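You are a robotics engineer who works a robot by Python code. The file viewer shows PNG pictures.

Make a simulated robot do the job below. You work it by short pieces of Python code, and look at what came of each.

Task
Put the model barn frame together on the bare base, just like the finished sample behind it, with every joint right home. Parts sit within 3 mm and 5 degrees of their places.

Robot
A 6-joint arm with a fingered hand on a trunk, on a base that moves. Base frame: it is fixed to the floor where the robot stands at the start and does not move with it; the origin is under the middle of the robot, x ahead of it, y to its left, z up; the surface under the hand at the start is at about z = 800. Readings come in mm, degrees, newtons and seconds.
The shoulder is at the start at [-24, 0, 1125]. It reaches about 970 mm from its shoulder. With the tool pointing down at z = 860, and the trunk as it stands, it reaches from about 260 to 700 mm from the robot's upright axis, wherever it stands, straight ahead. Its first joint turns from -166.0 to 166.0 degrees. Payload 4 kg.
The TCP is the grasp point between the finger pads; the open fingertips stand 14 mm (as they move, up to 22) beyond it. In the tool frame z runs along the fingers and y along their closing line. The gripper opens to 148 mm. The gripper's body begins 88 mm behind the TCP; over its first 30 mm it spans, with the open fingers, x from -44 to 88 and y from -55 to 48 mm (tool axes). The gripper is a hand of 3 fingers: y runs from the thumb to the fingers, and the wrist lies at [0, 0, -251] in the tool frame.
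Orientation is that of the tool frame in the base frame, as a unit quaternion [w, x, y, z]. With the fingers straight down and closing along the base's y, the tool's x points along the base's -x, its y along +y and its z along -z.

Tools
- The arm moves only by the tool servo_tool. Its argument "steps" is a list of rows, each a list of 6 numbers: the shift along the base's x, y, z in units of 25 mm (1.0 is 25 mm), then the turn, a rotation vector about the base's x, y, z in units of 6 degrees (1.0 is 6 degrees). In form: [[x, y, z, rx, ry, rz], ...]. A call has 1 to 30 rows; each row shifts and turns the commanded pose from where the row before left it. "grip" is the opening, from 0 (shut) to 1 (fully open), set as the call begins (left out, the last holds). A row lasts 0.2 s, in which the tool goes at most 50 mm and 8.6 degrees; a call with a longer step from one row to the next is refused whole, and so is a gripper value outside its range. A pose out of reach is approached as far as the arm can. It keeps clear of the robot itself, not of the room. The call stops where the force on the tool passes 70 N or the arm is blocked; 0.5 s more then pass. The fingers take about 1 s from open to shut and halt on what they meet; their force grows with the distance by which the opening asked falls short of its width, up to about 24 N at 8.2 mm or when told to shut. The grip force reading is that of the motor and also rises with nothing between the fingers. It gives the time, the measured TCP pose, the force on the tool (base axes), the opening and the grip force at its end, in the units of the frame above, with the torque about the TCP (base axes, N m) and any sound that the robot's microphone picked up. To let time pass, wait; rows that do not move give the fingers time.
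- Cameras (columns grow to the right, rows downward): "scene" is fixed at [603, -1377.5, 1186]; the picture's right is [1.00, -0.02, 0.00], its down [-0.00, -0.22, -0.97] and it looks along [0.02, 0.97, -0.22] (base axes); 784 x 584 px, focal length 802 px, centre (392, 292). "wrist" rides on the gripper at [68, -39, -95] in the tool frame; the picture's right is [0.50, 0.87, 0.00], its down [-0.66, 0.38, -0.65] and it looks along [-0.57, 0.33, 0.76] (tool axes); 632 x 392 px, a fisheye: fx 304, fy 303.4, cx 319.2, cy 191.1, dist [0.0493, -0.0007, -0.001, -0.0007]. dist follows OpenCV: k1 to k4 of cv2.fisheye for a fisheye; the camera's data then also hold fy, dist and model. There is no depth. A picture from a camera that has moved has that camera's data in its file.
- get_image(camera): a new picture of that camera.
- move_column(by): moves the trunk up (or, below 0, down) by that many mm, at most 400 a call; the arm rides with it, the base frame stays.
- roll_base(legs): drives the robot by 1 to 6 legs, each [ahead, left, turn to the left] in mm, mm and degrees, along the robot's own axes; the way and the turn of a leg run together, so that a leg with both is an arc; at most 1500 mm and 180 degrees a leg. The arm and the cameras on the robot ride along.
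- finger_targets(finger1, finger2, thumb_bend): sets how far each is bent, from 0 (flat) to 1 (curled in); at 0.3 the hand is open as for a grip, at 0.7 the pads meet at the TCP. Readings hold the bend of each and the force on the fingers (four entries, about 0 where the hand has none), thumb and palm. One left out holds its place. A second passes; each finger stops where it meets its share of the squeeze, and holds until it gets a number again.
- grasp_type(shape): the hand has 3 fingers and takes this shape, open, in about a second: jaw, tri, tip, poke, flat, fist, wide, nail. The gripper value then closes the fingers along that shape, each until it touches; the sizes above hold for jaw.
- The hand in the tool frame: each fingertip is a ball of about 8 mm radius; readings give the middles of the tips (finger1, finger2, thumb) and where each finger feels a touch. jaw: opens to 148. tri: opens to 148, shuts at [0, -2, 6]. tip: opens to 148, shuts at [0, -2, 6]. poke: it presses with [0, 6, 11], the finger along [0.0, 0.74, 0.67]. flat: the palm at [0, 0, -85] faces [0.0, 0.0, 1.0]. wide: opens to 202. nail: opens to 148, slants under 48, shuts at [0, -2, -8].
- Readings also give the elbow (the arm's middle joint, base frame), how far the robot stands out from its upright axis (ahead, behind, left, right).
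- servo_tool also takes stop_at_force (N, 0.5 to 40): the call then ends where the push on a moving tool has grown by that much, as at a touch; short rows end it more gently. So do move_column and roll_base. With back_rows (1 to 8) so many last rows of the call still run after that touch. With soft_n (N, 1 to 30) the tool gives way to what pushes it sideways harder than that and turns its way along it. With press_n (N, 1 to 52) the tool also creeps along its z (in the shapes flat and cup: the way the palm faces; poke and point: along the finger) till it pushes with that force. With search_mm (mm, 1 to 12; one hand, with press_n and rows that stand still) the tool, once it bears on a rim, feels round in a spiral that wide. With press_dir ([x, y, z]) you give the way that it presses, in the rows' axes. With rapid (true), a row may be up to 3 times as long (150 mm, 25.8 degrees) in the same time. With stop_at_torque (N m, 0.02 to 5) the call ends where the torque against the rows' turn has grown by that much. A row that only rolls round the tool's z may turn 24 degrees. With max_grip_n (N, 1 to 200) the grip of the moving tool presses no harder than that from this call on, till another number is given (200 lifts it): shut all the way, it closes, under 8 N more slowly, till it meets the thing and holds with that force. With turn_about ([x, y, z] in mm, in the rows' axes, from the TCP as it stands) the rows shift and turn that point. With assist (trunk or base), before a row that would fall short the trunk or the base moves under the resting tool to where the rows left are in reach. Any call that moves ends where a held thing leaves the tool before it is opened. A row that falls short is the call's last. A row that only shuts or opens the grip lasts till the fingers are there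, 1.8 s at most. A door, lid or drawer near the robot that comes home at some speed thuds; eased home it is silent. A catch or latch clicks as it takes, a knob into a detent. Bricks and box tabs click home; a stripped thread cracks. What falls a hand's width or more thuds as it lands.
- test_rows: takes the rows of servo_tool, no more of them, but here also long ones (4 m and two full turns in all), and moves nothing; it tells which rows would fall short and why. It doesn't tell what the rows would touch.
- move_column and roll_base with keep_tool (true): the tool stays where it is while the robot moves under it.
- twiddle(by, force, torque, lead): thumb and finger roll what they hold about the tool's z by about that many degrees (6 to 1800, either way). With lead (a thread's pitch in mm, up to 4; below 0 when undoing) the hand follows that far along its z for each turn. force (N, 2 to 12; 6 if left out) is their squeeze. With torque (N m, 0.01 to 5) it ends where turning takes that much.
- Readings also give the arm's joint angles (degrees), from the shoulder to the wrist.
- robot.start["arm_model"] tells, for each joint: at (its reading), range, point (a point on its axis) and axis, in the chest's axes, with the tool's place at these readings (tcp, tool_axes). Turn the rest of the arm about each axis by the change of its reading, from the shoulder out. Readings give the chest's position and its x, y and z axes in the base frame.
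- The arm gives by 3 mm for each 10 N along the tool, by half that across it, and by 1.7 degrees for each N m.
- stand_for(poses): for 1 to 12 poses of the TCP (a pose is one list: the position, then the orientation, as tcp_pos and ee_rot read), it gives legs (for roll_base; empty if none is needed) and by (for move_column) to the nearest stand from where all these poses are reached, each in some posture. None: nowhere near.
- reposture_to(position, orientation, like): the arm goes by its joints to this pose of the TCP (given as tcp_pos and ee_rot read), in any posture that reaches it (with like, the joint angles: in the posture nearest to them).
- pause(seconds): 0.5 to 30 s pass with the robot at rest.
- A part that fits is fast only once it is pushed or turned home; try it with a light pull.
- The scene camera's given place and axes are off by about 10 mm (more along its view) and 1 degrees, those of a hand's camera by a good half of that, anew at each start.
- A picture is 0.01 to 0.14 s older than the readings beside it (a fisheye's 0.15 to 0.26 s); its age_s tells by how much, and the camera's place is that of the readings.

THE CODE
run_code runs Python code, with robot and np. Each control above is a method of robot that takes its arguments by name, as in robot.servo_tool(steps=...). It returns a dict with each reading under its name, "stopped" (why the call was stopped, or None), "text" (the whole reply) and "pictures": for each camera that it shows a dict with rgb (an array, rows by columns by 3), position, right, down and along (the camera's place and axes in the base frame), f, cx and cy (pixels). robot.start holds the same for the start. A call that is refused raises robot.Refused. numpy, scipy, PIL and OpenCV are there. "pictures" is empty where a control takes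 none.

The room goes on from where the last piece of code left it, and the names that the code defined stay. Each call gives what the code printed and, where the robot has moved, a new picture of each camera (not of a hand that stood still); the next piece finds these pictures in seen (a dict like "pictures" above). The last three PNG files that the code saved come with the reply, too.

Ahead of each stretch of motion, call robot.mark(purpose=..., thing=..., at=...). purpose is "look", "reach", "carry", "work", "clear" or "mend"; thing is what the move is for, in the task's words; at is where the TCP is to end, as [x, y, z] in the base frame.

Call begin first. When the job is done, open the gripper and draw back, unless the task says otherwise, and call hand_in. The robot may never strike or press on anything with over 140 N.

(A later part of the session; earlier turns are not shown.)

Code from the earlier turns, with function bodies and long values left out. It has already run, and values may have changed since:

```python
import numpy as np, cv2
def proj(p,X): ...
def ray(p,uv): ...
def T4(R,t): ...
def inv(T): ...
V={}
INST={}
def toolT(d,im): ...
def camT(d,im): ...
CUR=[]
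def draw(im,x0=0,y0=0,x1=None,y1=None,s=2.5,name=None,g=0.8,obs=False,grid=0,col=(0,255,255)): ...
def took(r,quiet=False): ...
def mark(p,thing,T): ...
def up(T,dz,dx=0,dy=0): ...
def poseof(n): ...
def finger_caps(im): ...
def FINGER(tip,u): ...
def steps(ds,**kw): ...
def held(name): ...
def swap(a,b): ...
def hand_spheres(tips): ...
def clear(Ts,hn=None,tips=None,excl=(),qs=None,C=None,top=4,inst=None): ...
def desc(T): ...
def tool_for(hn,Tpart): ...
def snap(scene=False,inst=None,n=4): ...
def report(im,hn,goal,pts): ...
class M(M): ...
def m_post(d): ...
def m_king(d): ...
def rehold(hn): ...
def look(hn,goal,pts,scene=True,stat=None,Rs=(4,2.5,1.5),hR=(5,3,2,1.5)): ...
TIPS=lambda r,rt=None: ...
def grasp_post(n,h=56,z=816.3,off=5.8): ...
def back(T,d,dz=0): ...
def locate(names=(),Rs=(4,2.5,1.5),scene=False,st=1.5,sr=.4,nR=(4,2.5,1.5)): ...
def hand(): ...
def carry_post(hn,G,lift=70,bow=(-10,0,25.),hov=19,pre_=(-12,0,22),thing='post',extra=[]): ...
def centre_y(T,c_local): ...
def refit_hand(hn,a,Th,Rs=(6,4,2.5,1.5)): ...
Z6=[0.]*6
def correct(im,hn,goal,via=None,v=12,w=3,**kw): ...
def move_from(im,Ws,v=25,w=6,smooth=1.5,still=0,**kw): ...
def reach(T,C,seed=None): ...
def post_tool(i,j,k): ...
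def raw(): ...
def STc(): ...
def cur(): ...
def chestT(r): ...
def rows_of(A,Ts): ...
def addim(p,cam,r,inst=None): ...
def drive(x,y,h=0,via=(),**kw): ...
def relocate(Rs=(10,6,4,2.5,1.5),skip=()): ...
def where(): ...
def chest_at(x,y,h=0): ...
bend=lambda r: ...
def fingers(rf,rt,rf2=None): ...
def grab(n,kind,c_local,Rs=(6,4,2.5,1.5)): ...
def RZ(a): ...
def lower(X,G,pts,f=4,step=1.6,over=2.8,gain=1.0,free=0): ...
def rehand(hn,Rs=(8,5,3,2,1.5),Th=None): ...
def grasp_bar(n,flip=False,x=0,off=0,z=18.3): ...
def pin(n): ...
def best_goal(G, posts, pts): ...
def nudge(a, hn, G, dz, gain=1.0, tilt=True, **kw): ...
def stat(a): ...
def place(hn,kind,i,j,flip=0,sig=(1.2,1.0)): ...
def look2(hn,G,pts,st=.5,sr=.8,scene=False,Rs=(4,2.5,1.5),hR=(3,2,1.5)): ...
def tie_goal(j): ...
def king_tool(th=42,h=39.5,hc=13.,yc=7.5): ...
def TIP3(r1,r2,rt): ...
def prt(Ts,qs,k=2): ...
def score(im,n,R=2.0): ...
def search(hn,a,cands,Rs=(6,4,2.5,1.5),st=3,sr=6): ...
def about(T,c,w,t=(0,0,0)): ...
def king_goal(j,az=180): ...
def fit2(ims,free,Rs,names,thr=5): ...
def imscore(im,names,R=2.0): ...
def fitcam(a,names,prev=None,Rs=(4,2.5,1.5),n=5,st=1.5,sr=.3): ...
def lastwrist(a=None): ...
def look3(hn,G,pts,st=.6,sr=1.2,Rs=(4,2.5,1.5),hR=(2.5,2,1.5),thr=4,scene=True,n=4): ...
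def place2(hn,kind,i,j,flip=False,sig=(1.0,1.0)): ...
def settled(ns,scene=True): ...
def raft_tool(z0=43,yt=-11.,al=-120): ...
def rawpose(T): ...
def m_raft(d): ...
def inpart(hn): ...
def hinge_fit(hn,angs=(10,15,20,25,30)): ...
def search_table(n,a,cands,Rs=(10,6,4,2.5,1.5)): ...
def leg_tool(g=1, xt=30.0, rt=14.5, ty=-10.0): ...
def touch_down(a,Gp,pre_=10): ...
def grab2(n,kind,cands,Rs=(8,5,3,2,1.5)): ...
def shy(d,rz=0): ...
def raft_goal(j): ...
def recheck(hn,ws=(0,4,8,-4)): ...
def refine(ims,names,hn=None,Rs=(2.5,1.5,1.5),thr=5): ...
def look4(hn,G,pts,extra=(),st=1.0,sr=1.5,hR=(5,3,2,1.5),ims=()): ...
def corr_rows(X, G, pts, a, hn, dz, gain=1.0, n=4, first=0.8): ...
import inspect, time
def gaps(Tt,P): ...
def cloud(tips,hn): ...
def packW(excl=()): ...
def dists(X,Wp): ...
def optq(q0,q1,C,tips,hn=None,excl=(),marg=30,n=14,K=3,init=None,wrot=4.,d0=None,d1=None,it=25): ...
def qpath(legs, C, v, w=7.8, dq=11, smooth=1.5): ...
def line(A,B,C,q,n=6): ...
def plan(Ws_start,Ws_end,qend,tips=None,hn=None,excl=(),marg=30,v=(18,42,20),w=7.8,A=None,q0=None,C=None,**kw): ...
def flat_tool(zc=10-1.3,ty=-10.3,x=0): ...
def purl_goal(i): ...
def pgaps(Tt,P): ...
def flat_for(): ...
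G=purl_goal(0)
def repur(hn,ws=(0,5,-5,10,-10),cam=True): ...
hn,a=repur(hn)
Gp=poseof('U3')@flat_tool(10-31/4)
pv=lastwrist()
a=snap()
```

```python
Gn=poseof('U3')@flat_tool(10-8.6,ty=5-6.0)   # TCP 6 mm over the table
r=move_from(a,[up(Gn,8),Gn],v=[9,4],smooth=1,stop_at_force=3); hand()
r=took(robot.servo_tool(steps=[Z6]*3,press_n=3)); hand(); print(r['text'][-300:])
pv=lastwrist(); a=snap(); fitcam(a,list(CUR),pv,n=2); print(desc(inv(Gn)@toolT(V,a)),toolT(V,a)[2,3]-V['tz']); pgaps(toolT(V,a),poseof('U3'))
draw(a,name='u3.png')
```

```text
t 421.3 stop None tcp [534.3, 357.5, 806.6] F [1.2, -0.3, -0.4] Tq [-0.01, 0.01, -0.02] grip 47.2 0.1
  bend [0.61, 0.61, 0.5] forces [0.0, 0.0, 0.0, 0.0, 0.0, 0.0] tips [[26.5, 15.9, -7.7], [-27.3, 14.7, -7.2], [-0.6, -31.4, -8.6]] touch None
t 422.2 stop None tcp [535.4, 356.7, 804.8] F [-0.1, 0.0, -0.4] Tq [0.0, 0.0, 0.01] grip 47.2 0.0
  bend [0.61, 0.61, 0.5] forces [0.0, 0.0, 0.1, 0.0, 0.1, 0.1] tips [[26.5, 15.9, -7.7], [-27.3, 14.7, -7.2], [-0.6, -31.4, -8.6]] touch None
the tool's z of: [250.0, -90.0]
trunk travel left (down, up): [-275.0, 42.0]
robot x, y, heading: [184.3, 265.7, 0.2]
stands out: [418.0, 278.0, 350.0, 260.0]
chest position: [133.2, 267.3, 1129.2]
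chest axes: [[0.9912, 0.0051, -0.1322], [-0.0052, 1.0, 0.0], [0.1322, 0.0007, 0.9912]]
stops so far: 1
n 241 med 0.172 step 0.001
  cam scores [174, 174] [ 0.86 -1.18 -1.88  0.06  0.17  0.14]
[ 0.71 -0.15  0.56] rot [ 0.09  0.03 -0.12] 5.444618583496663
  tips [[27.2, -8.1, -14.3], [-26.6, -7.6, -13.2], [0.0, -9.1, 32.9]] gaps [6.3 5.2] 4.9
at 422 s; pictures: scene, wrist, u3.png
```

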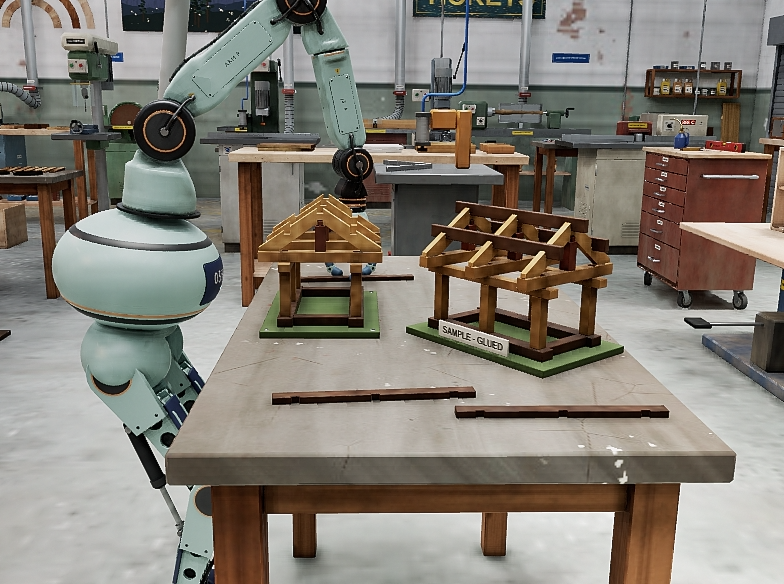

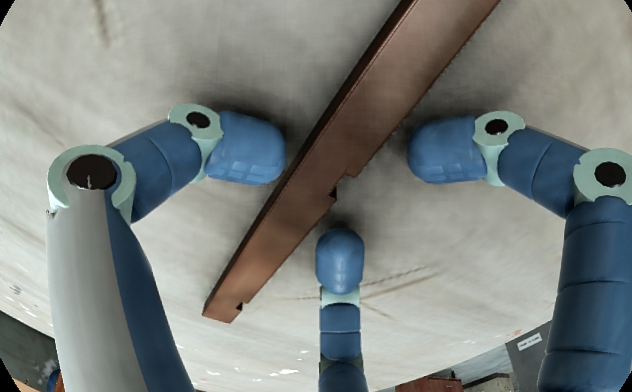

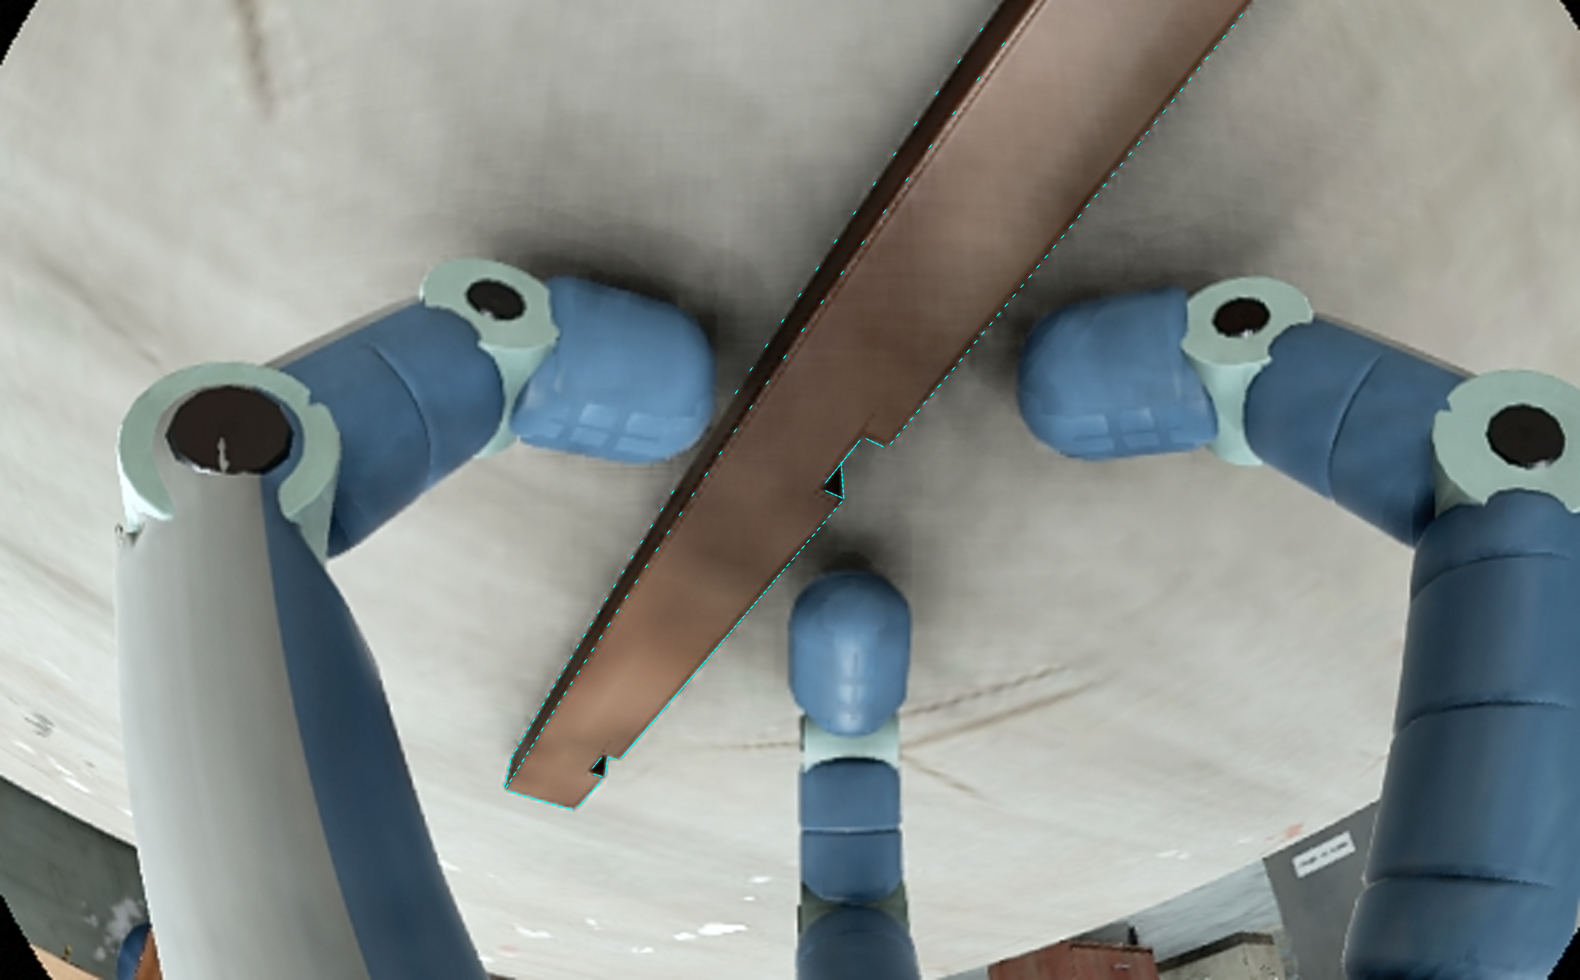

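```python
r=took(robot.servo_tool(steps=[Z6]*9,press_n=3)); hand()
pv=lastwrist(); a=snap(); fitcam(a,list(CUR),pv,n=2); print(desc(inv(Gn)@toolT(V,a)),toolT(V,a)[2,3]-V['tz']); pgaps(toolT(V,a),poseof('U3'))
draw(a,name='u3.png')
```

```text
t 424.3 stop None tcp [533.8, 357.6, 799.6] F [-1.3, 0.0, 3.8] Tq [0.03, 0.03, 0.01] grip 47.5 0.1
  bend [0.62, 0.61, 0.5] forces [1.7, 1.3, 0.1, 0.0, 0.0, 0.1] tips [[26.9, 14.6, -7.9], [-27.3, 14.7, -7.2], [-0.6, -31.4, -8.6]] touch [[23.5, 13.6, -0.4], [-23.2, 13.1, -0.3], None]
n 244 med 0.146 step 0.001
  cam scores [182, 181] [ 0.4  -1.9  -1.32  0.02  0.2   0.11]
[ 0.97 -0.04  6.21] rot [ 0.01  0.09 -0.13] -0.21241456023255978
  tips [[27.9, -2.7, -13.1], [-26.3, -1.9, -13.3], [0.3, -3.4, 32.8]] gaps [5.1 5.3] 4.8
at 424 s; pictures: scene, wrist, u3.png
```

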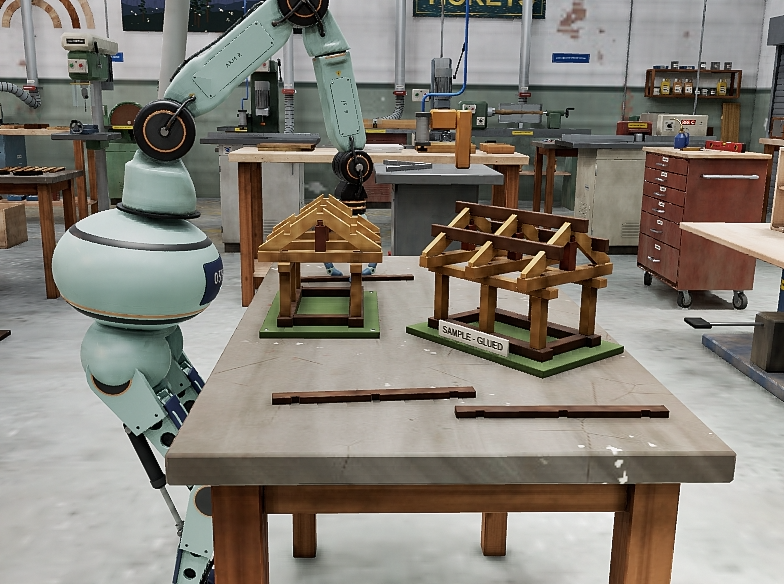

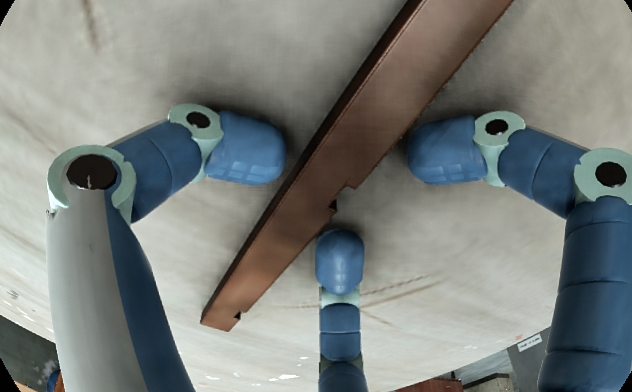

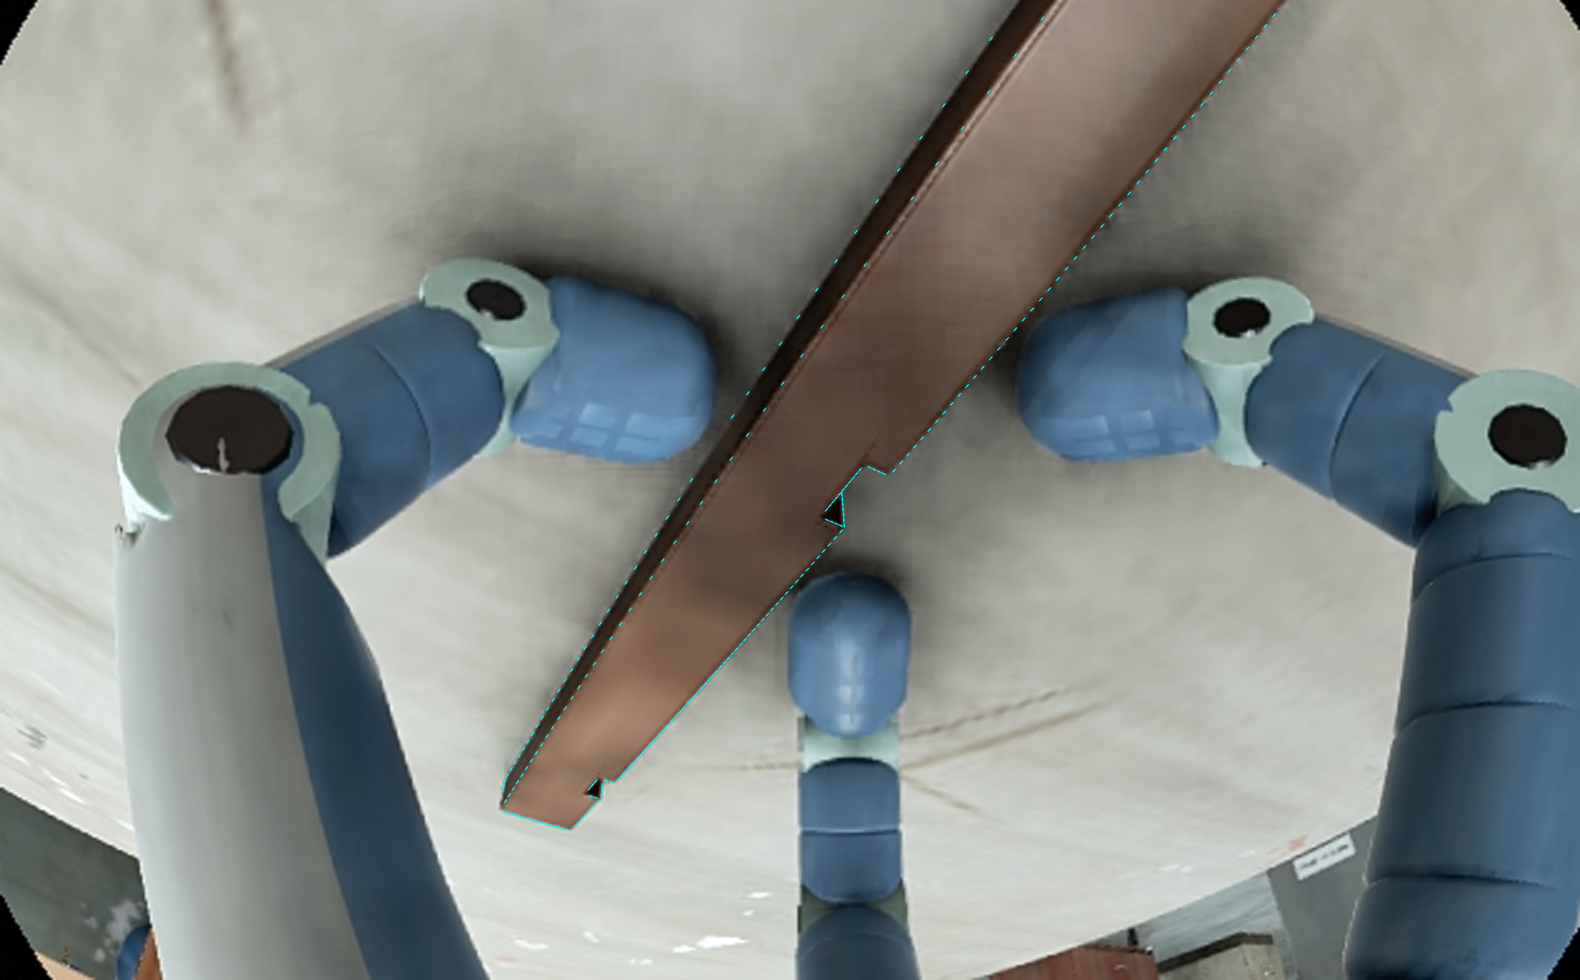

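```python
r=took(robot.servo_tool(steps=[Z6]*6,grip=0,max_grip_n=6,press_n=3)); hand()
hn,a=grab2('U3','purlin',[lambda T:T]+[ (lambda T,w=w,d=d,z=z: T4(np.eye(3),[0,d,z])@about(T,[0,-4,10],[w,0,0])) for w in (0,8,-8) for d,z in ((3,0),(3,-2))])
draw(a,name='u3.png')
```

```text
t 426.5 stop None tcp [533.8, 355.6, 798.2] F [-0.8, -0.2, 2.6] Tq [-0.04, -0.05, -0.02] grip 23.8 6.5
  bend [0.72, 0.71, 0.55] forces [4.5, 2.8, 0.1, 0.0, 9.0, 0.0] tips [[12.8, 8.8, -8.9], [-14.3, 10.0, -10.2], [0.6, -22.9, -9.6]] touch [[12.0, 2.7, -5.3], [-12.5, 3.1, -5.3], [0.1, -18.0, -6.0]]
n 1 med 0.0 step 0.0
  cam scores [0, 0] [0. 0. 0. 0. 0. 0.]
  scores [164, 164, 163, 161, 107, 106, 104]
n 191 med 0.117 step 0.002
  shifted [-1.41  1.09 -2.41] rot [-0.11 -0.99  0.15] z -2.675166010723615
  tips in part [[14.8, -2.3, -6.0], [-12.3, -3.6, -6.9], [3.0, -3.1, 25.8]] touch [[14.1, 1.3, 0.1], [-10.4, 1.3, 0.0], [2.5, 0.5, 21.0]]
at 426 s; pictures: scene, wrist, u3.png
```

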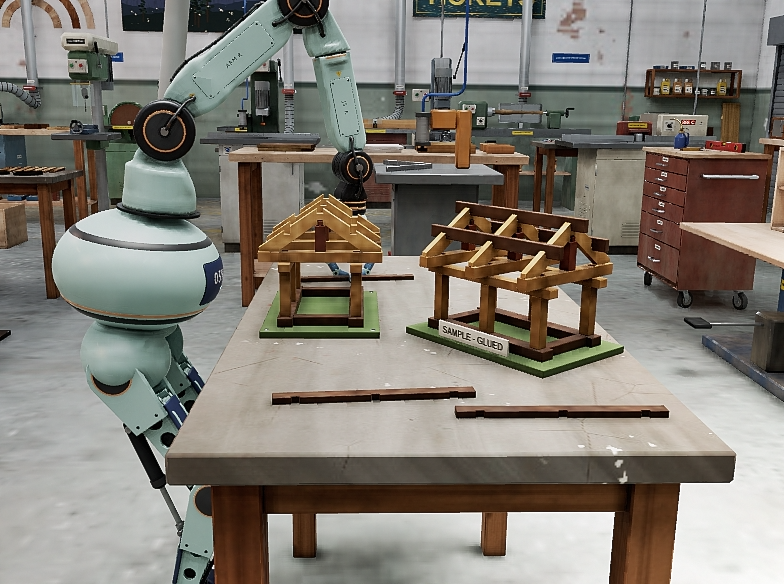

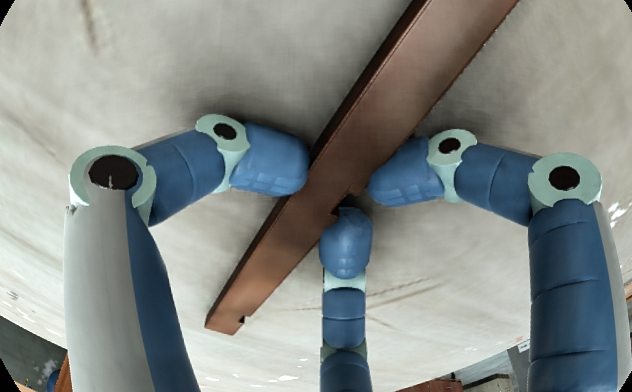

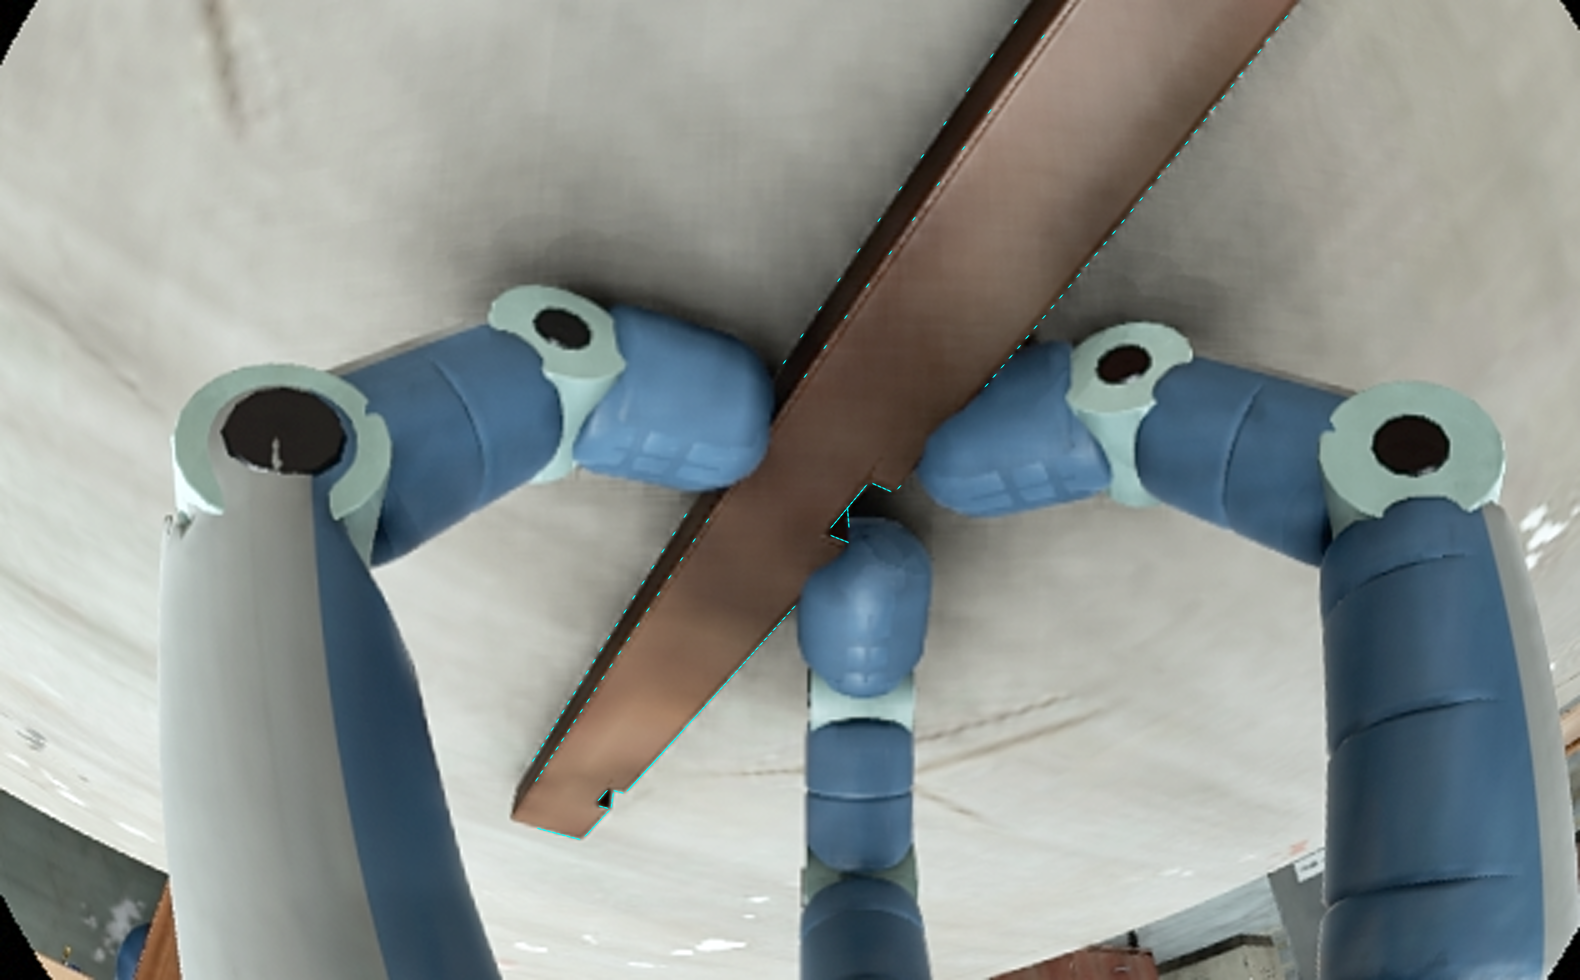

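```python
for tp in (TIPS(30,30),TIPS(20,20)):
    print([ (np.round(a_,1).tolist(),np.round(b_,1).tolist(),r_) for a_,b_,r_ in finger_caps(dict(tips=tp))[6:]])
import dis
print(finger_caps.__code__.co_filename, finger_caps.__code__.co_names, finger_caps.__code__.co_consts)
import os
fn=finger_caps.__code__.co_filename
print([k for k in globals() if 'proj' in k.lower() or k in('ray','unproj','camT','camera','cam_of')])
print(a.keys())
```

```text
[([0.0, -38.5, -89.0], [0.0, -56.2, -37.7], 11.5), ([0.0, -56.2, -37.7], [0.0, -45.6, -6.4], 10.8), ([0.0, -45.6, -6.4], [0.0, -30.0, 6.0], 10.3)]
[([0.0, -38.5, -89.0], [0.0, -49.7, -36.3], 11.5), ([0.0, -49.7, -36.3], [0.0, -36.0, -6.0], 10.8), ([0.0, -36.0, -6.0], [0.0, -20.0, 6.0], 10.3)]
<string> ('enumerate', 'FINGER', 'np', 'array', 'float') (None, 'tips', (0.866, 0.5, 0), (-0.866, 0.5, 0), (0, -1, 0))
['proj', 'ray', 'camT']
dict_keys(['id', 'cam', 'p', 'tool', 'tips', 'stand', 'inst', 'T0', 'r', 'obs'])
at 426 s; pictures: none, as the robot has not moved
```

```python
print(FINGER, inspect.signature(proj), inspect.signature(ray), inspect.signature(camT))
Ttl=toolT(V,a); Tc=inv(Ttl)@camT(V,a); print(Tc.round(2))
def ray_tool(u,v):
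    o=ray(V,a,np.array([[u,v]],float)) 
    return o
try: print(ray_tool(300,200))
except Exception as e: print('err',e)
```

```text
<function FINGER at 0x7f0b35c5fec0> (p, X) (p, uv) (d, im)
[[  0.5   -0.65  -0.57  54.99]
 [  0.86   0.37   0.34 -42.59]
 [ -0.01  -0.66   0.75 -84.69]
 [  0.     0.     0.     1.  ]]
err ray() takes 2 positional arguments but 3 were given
at 426 s; pictures: none, as the robot has not moved
```

```python
def hit(uv,x):
    d=np.array(ray(a['p'],np.array([uv],float)/2.5))[0]; d=Tc[:3,:3]@d; o=Tc[:3,3]; return (o+d*(x-o[0])/d[0]).round(1)
for nm,pts in (('jaw r20.9',[(672,369),(403,443)]),('nail r22.9',[(562,328),(283,430)]),('nail r31.4',[(495,298),(228,428)])):
    print(nm,[[hit(p,x).tolist() for x in (7,9,11)] for p in pts])
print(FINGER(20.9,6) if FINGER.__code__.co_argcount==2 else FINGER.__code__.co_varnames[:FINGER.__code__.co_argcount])
```

```text
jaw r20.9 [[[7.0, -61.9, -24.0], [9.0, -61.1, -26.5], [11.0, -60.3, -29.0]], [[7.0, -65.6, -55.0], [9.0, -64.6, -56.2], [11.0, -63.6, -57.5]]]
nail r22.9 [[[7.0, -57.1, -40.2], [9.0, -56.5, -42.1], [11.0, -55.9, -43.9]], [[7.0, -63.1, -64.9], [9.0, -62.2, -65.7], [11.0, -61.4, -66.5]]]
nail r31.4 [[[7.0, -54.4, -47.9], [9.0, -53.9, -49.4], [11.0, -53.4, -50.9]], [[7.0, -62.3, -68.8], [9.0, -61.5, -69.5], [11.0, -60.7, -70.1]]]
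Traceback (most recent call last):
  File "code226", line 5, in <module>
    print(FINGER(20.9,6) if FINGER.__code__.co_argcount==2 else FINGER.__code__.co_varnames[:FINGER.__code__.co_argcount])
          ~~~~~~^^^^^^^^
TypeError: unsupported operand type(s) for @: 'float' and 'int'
at 426 s; pictures: none, as the robot has not moved
```

```python
print({k:(np.round(v,3).tolist() if k!='rgb' and not isinstance(v,str) else None) for k,v in a['p'].items() if k!='rgb'})
print(a['tool'].round(2), Ttl.round(2), camT(V,a).round(2))
o=ray(a['p'],np.array([[319.,191.],[224.8,131.2]])); print(o)
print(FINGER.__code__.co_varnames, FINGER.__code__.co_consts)
```

```text
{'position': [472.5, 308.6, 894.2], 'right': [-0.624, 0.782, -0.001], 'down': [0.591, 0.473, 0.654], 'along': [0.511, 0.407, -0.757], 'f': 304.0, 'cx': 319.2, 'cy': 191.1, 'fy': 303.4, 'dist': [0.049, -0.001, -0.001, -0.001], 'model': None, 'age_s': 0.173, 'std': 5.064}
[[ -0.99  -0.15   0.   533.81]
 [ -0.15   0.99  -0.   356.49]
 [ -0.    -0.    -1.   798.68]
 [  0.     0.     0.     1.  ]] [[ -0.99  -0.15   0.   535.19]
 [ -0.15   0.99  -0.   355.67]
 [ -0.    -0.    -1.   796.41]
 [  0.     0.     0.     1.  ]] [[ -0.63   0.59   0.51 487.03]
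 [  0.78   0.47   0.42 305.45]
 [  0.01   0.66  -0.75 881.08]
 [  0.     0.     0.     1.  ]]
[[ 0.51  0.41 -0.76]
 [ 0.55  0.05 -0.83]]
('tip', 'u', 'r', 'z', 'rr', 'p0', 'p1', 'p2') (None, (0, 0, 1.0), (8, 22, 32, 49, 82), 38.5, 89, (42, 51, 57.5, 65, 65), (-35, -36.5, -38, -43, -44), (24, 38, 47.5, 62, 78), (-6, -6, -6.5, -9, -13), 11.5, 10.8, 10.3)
at 426 s; pictures: none, as the robot has not moved
```

```python
Rn=np.array([a['p'][k] for k in('right','down','along')],float).T
def hit(uv,x):
    d=np.array(ray(a['p'],np.array([uv],float)/2.5))[0]; d=Tc[:3,:3]@np.linalg.solve(Rn,d); o=Tc[:3,3]; return (o+d*(x-o[0])/d[0]).round(1)
for nm,pts in (('jaw r20.9',[(672,369),(403,443)]),('nail r22.9',[(562,328),(283,430)]),('nail r31.4',[(495,298),(228,428)])):
    print(nm,[[hit(p,x).tolist() for x in (7,9,11)] for p in pts])
```

```text
jaw r20.9 [[[7.0, -30.7, -11.9], [9.0, -31.2, -15.0], [11.0, -31.7, -18.0]], [[7.0, -52.4, -38.6], [9.0, -52.0, -40.5], [11.0, -51.6, -42.5]]]
nail r22.9 [[[7.0, -44.0, -13.4], [9.0, -43.9, -16.3], [11.0, -43.9, -19.3]], [[7.0, -61.8, -42.5], [9.0, -61.0, -44.3], [11.0, -60.2, -46.0]]]
nail r31.4 [[[7.0, -52.2, -13.2], [9.0, -51.8, -16.2], [11.0, -51.4, -19.2]], [[7.0, -65.8, -44.6], [9.0, -64.8, -46.3], [11.0, -63.8, -48.0]]]
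at 426 s; pictures: none, as the robot has not moved
```

```python
_hs0=hand_spheres if '_hs0' not in globals() else _hs0
UU=np.array([(.866,.5,0),(-.866,.5,0),(0,-1,0)])
def hand_spheres(tips):
    tips=np.array(tips,float); S,lab=_hs0(tips)
    if tips[:,2].mean()>-2: return S,lab
    k=0
    for t,u in zip(tips,UU):
        r=t@u; z=np.array([0,0,1.]); P=[38.5*u-89*z,(51.5+.42*r)*u-43*z,(r+21)*u-12*z,t]
        for i in range(3):
            for s in (.33,.66,1): S[k]=np.r_[P[i]+(P[i+1]-P[i])*s,[11,10,9][i]]; k+=1
    return S,lab
def NT(rf,rt,z=-9): return UU*np.array([rf,rf,rt])[:,None]+[0,0,z]
for rf in (16.5,22,27):
    yf=rf/2; rt=32.3-yf; Fn=flat_tool(10+(yf-rt)/2,ty=6.5)
    for i in (0,-1):
        Tg=purl_goal(i)@Fn; print(rf,i,desc(Tg)); clear([Tg],tips=NT(rf,rt),top=5); clear([Tg],tips=NT(32,32,-8),top=4)
```

```text
16.5 0 [ 501.4    47.2  1001.54] rot [-70.1   67.99 -67.99]
  clear: Bking00-f22 -3.8 @0, Braft00-f22 0.0 @0, Btie00-palm 25.0 @0, Braft01-f20 38.3 @0, Braft0-1-f10 38.5 @0
  clear: Braft00-th2 6.7 @0, Bking00-f22 9.3 @0, Btie00-palm 25.0 @0, Braft01-f20 32.7 @0
16.5 -1 [446.54  45.53 966.51] rot [-70.1   67.99 -67.99]
  clear: Braft00-f22 -0.5 @0, Btie00-f22 9.1 @0, Bplate-10-f11 12.4 @0, Bpost-10-f22 17.9 @0, Btie0-1-f10 32.8 @0
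  clear: Bplate-10-f11 6.5 @0, Braft00-th2 9.4 @0, Btie00-f22 11.4 @0, Bpost-10-f22 19.8 @0
22 0 [ 501.4    47.2  1004.29] rot [-70.1   67.99 -67.99]
  clear: Bking00-f22 0.8 @0, Braft00-th2 1.4 @0, Btie00-palm 27.7 @0, Braft01-f20 36.3 @0, Braft0-1-f10 36.5 @0
  clear: Braft00-th2 8.7 @0, Bking00-f22 9.3 @0, Btie00-palm 27.7 @0, Braft01-f20 32.7 @0
22 -1 [446.54  45.53 969.26] rot [-70.1   67.99 -67.99]
  clear: Braft00-th2 3.3 @0, Btie00-f22 11.5 @0, Bplate-10-f11 13.2 @0, Bpost-10-f22 20.3 @0, Btie0-1-f10 30.8 @0
  clear: Bplate-10-f11 9.2 @0, Braft00-th2 11.6 @0, Btie00-f22 13.0 @0, Bpost-10-f22 21.6 @0
27 0 [ 501.4    47.2  1006.79] rot [-70.1   67.99 -67.99]
  clear: Braft00-th2 1.4 @0, Bking00-f22 5.1 @0, Btie00-palm 30.2 @0, Braft01-f20 34.5 @0, Braft0-1-f10 34.6 @0
  clear: Bking00-f22 9.3 @0, Braft00-th2 10.6 @0, Btie00-palm 30.2 @0, Braft01-f20 32.7 @0
27 -1 [446.54  45.53 971.76] rot [-70.1   67.99 -67.99]
  clear: Braft00-th2 3.3 @0, Bplate-10-f11 13.7 @0, Btie00-f22 13.7 @0, Bpost-10-f22 22.5 @0, Btie0-1-f10 29.0 @0
  clear: Bplate-10-f11 11.7 @0, Braft00-f22 13.0 @0, Btie00-f22 14.6 @0, Bpost-10-f22 23.4 @0
at 426 s; pictures: none, as the robot has not moved
```

```python
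Pw=INST[hn][1](V,a); print(desc(Pw))
Tt=toolT(V,a); d=Tt[:3,:3]@[-1.8,-5.6,0]; d=STc()[:3,:3].T@d
r=steps([[0,0,1.5],[0,0,.8],[0,0,0],list(d/2),list(d/2),[0,0,0]],grip=47/148); hand()
r=took(robot.servo_tool(steps=[Z6]*6,press_n=3)); hand()
swap(hn,'U3'); pv=lastwrist(); a=snap()
search_table('U3',a,[(V['U3.x'],V['U3.y']+dy,V['U3.a']+da) for dy in (0,2,-2) for da in (0,1.2,-1.2)],Rs=(6,4,2.5,1.5))
print(toolT(V,a)[2,3]-V['tz']); pgaps(toolT(V,a),poseof('U3'))
draw(a,name='u3.png')
```

```text
[536.83 358.96 803.  ] rot [  -9.79  122.49 -122.24]
t 427.8 stop None tcp [538.0, 351.1, 800.8] F [0.7, -0.2, 0.3] Tq [0.02, -0.01, 0.03] grip 47.9 0.0
  bend [0.61, 0.61, 0.5] forces [0.1, 0.1, 0.0, 0.1, 0.0, 0.1] tips [[26.5, 16.4, -7.9], [-27.1, 16.1, -8.3], [-0.3, -31.9, -7.6]] touch None
t 429.1 stop None tcp [536.8, 352.0, 800.1] F [0.0, 0.0, 2.4] Tq [0.01, 0.06, 0.03] grip 48.2 0.0
  bend [0.61, 0.61, 0.5] forces [1.4, 0.1, 0.0, 0.0, 1.2, 0.1] tips [[26.5, 16.4, -7.9], [-26.6, 16.2, -8.8], [0.1, -31.7, -7.7]] touch [[22.8, 13.7, -0.7], None, [0.2, -28.6, 0.4]]
[145, 145, 145, 145, 145, 145, 145, 145, 145]
n 228 med 0.272 step 0.0
U3.x=537.67(0.08)  U3.y=347.97(0.04)  U3.a=189.08(0.03)
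-1.443779329000563
  tips [[25.7, -1.4, -9.5], [-27.4, -2.3, -8.8], [-0.2, -1.3, 38.9]] gaps [1.5 0.8] 10.9
at 429 s; pictures: scene, wrist, u3.png
```

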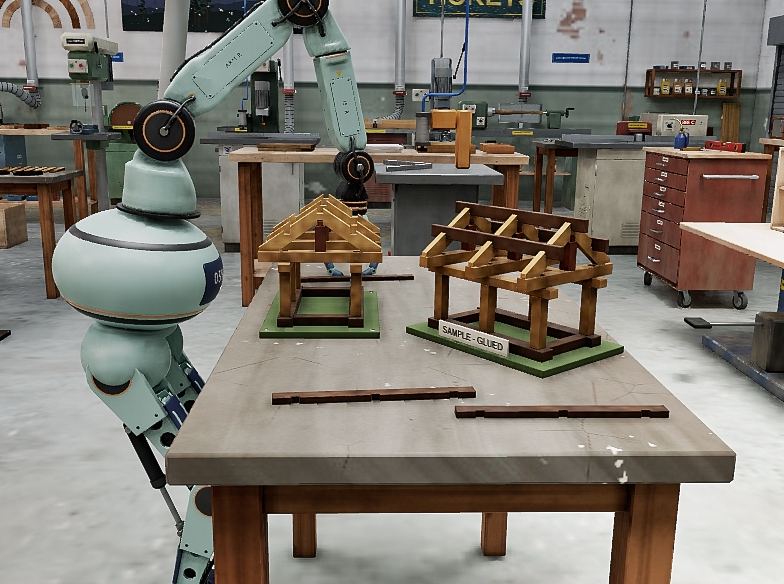

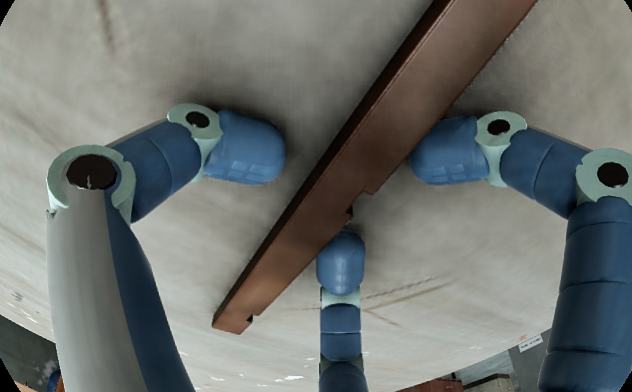

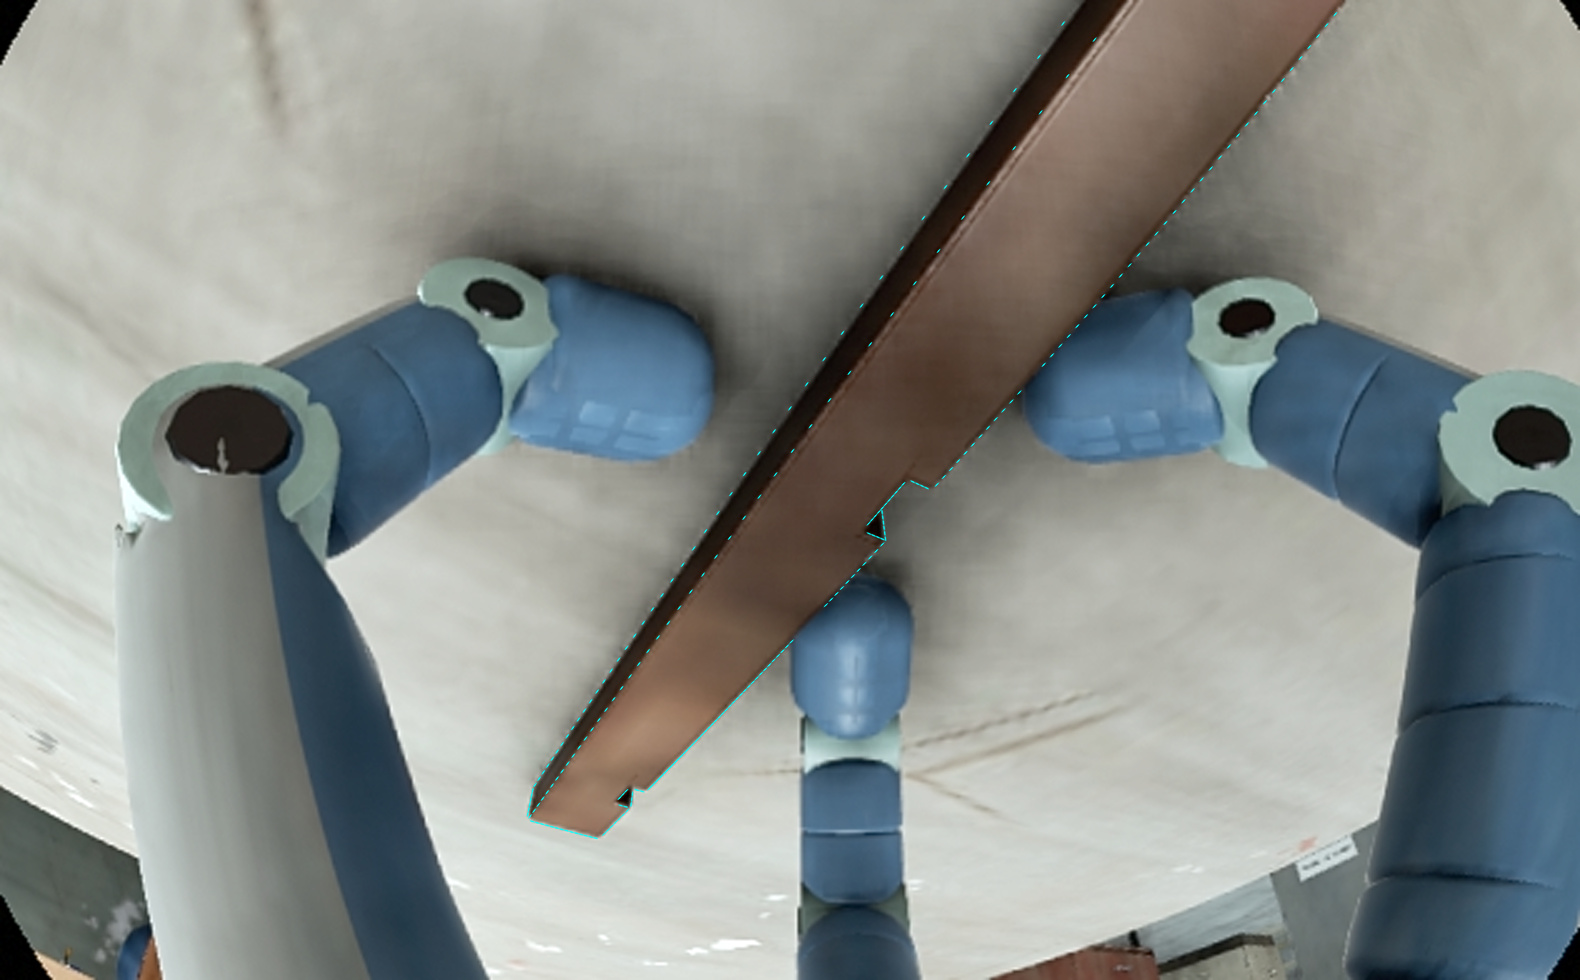

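```python
r=took(robot.servo_tool(steps=[Z6]*6,grip=0,max_grip_n=6,press_n=3)); hand()
hn,a=grab2('U3','purlin',[lambda T:T]+[ (lambda T,w=w,d=d,z=z: T4(np.eye(3),[0,d,z])@about(T,[0,-4,10],[w,0,0])) for w in (0,6,-6) for d,z in ((-2,0),(2,0))])
draw(a,name='u3.png')
```

```text
t 430.8 stop None tcp [538.1, 350.3, 798.5] F [-1.1, -1.0, 1.3] Tq [-0.04, -0.01, 0.0] grip 26.3 5.9
  bend [0.71, 0.7, 0.55] forces [2.4, 1.7, 0.1, 0.0, 5.7, 0.0] tips [[13.8, 9.3, -9.1], [-16.6, 10.0, -9.3], [-0.1, -22.8, -9.6]] touch [[14.3, 3.6, -7.4], [-14.5, 3.9, -7.1], [0.7, -19.0, -6.4]]
n 1 med 0.0 step 0.0
  cam scores [0, 0] [0. 0. 0. 0. 0. 0.]
  scores [97, 95, 28, 19, 17, 17, 17]
n 145 med 0.196 step 0.01
  shifted [-10.64  10.41  -0.61] rot [-8.47  1.52  3.38] z -2.2494737902784436
  tips in part [[22.1, -13.3, -2.1], [-8.3, -11.7, -3.2], [7.5, -17.8, 29.4]] touch [[22.5, -12.5, 3.8], [-6.2, -10.5, 3.2], [8.5, -14.1, 26.1]]
at 431 s; pictures: scene, wrist, u3.png
```

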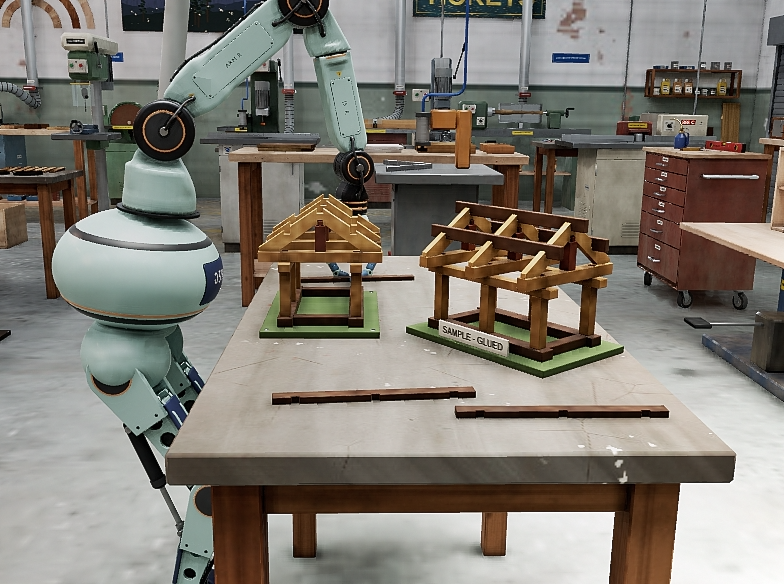

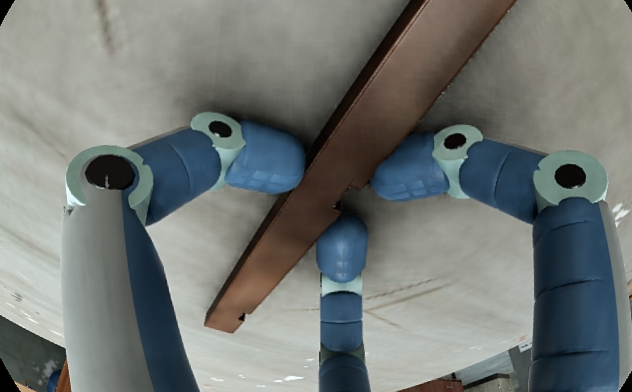

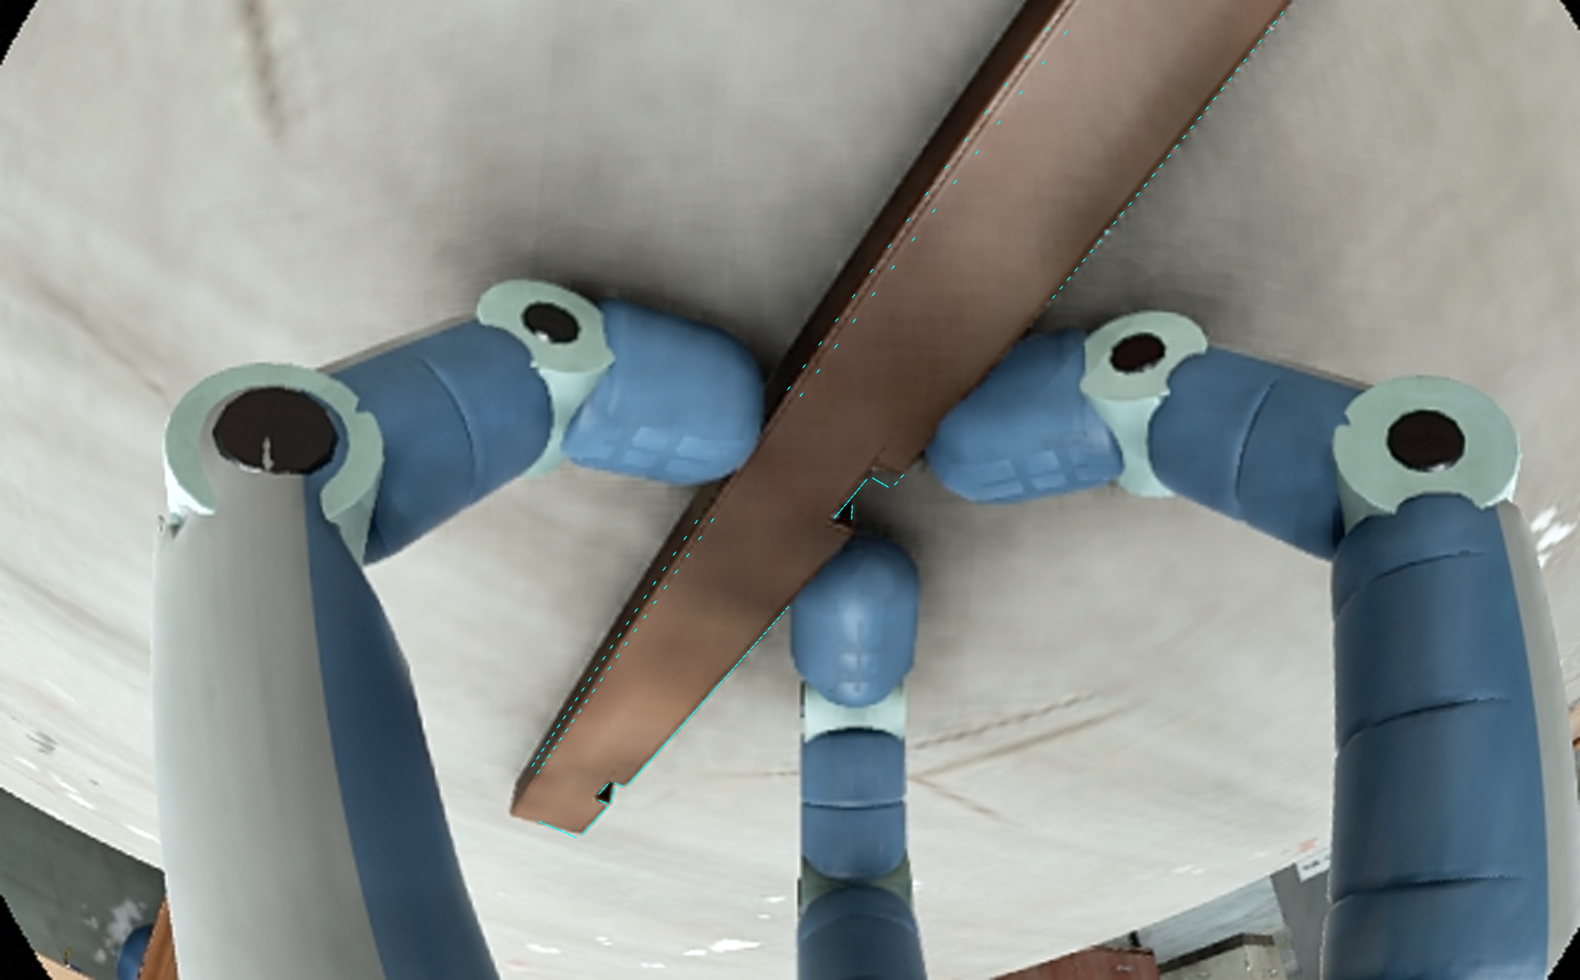

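```python
r=took(robot.servo_tool(steps=[Z6]*6,grip=25/148,max_grip_n=8,press_n=2)); hand()
Tn=flat_tool(10-5.8,ty=6.3,x=1.0); Th=inv(Tn)
hn=rehold(hn); a=snap()
H=search(hn,a,[T4(np.eye(3),[dx,dy,0])@Th for dx in (0,2,-2) for dy in (0,-1.5,1.5)],Rs=(4,2.5,1.5),st=1.5,sr=2); inpart(hn)
draw(a,name='u3.png')
```

```text
t 432.5 stop None tcp [538.0, 350.4, 798.8] F [0.3, 0.5, 1.5] Tq [-0.05, 0.0, 0.0] grip 26.2 2.8
  bend [0.7, 0.7, 0.55] forces [2.1, 1.2, 0.0, 0.1, 4.8, 0.1] tips [[14.8, 9.3, -9.0], [-16.9, 10.3, -9.1], [-0.1, -22.8, -9.6]] touch [[15.7, 3.9, -7.4], [-17.0, 4.4, -8.2], [0.2, -19.4, -5.5]]
  scores [154, 146, 145, 145, 144, 123, 48, 47, 46]
n 188 med 0.129 step 0.001
  tips in part [[14.9, -3.2, -5.7], [-16.9, -3.2, -6.2], [0.4, -3.8, 26.6]] touch [[15.8, -1.6, -0.3], [-16.9, -2.3, -0.3], [0.7, 0.3, 23.2]]
at 433 s; pictures: scene, wrist, u3.png
```

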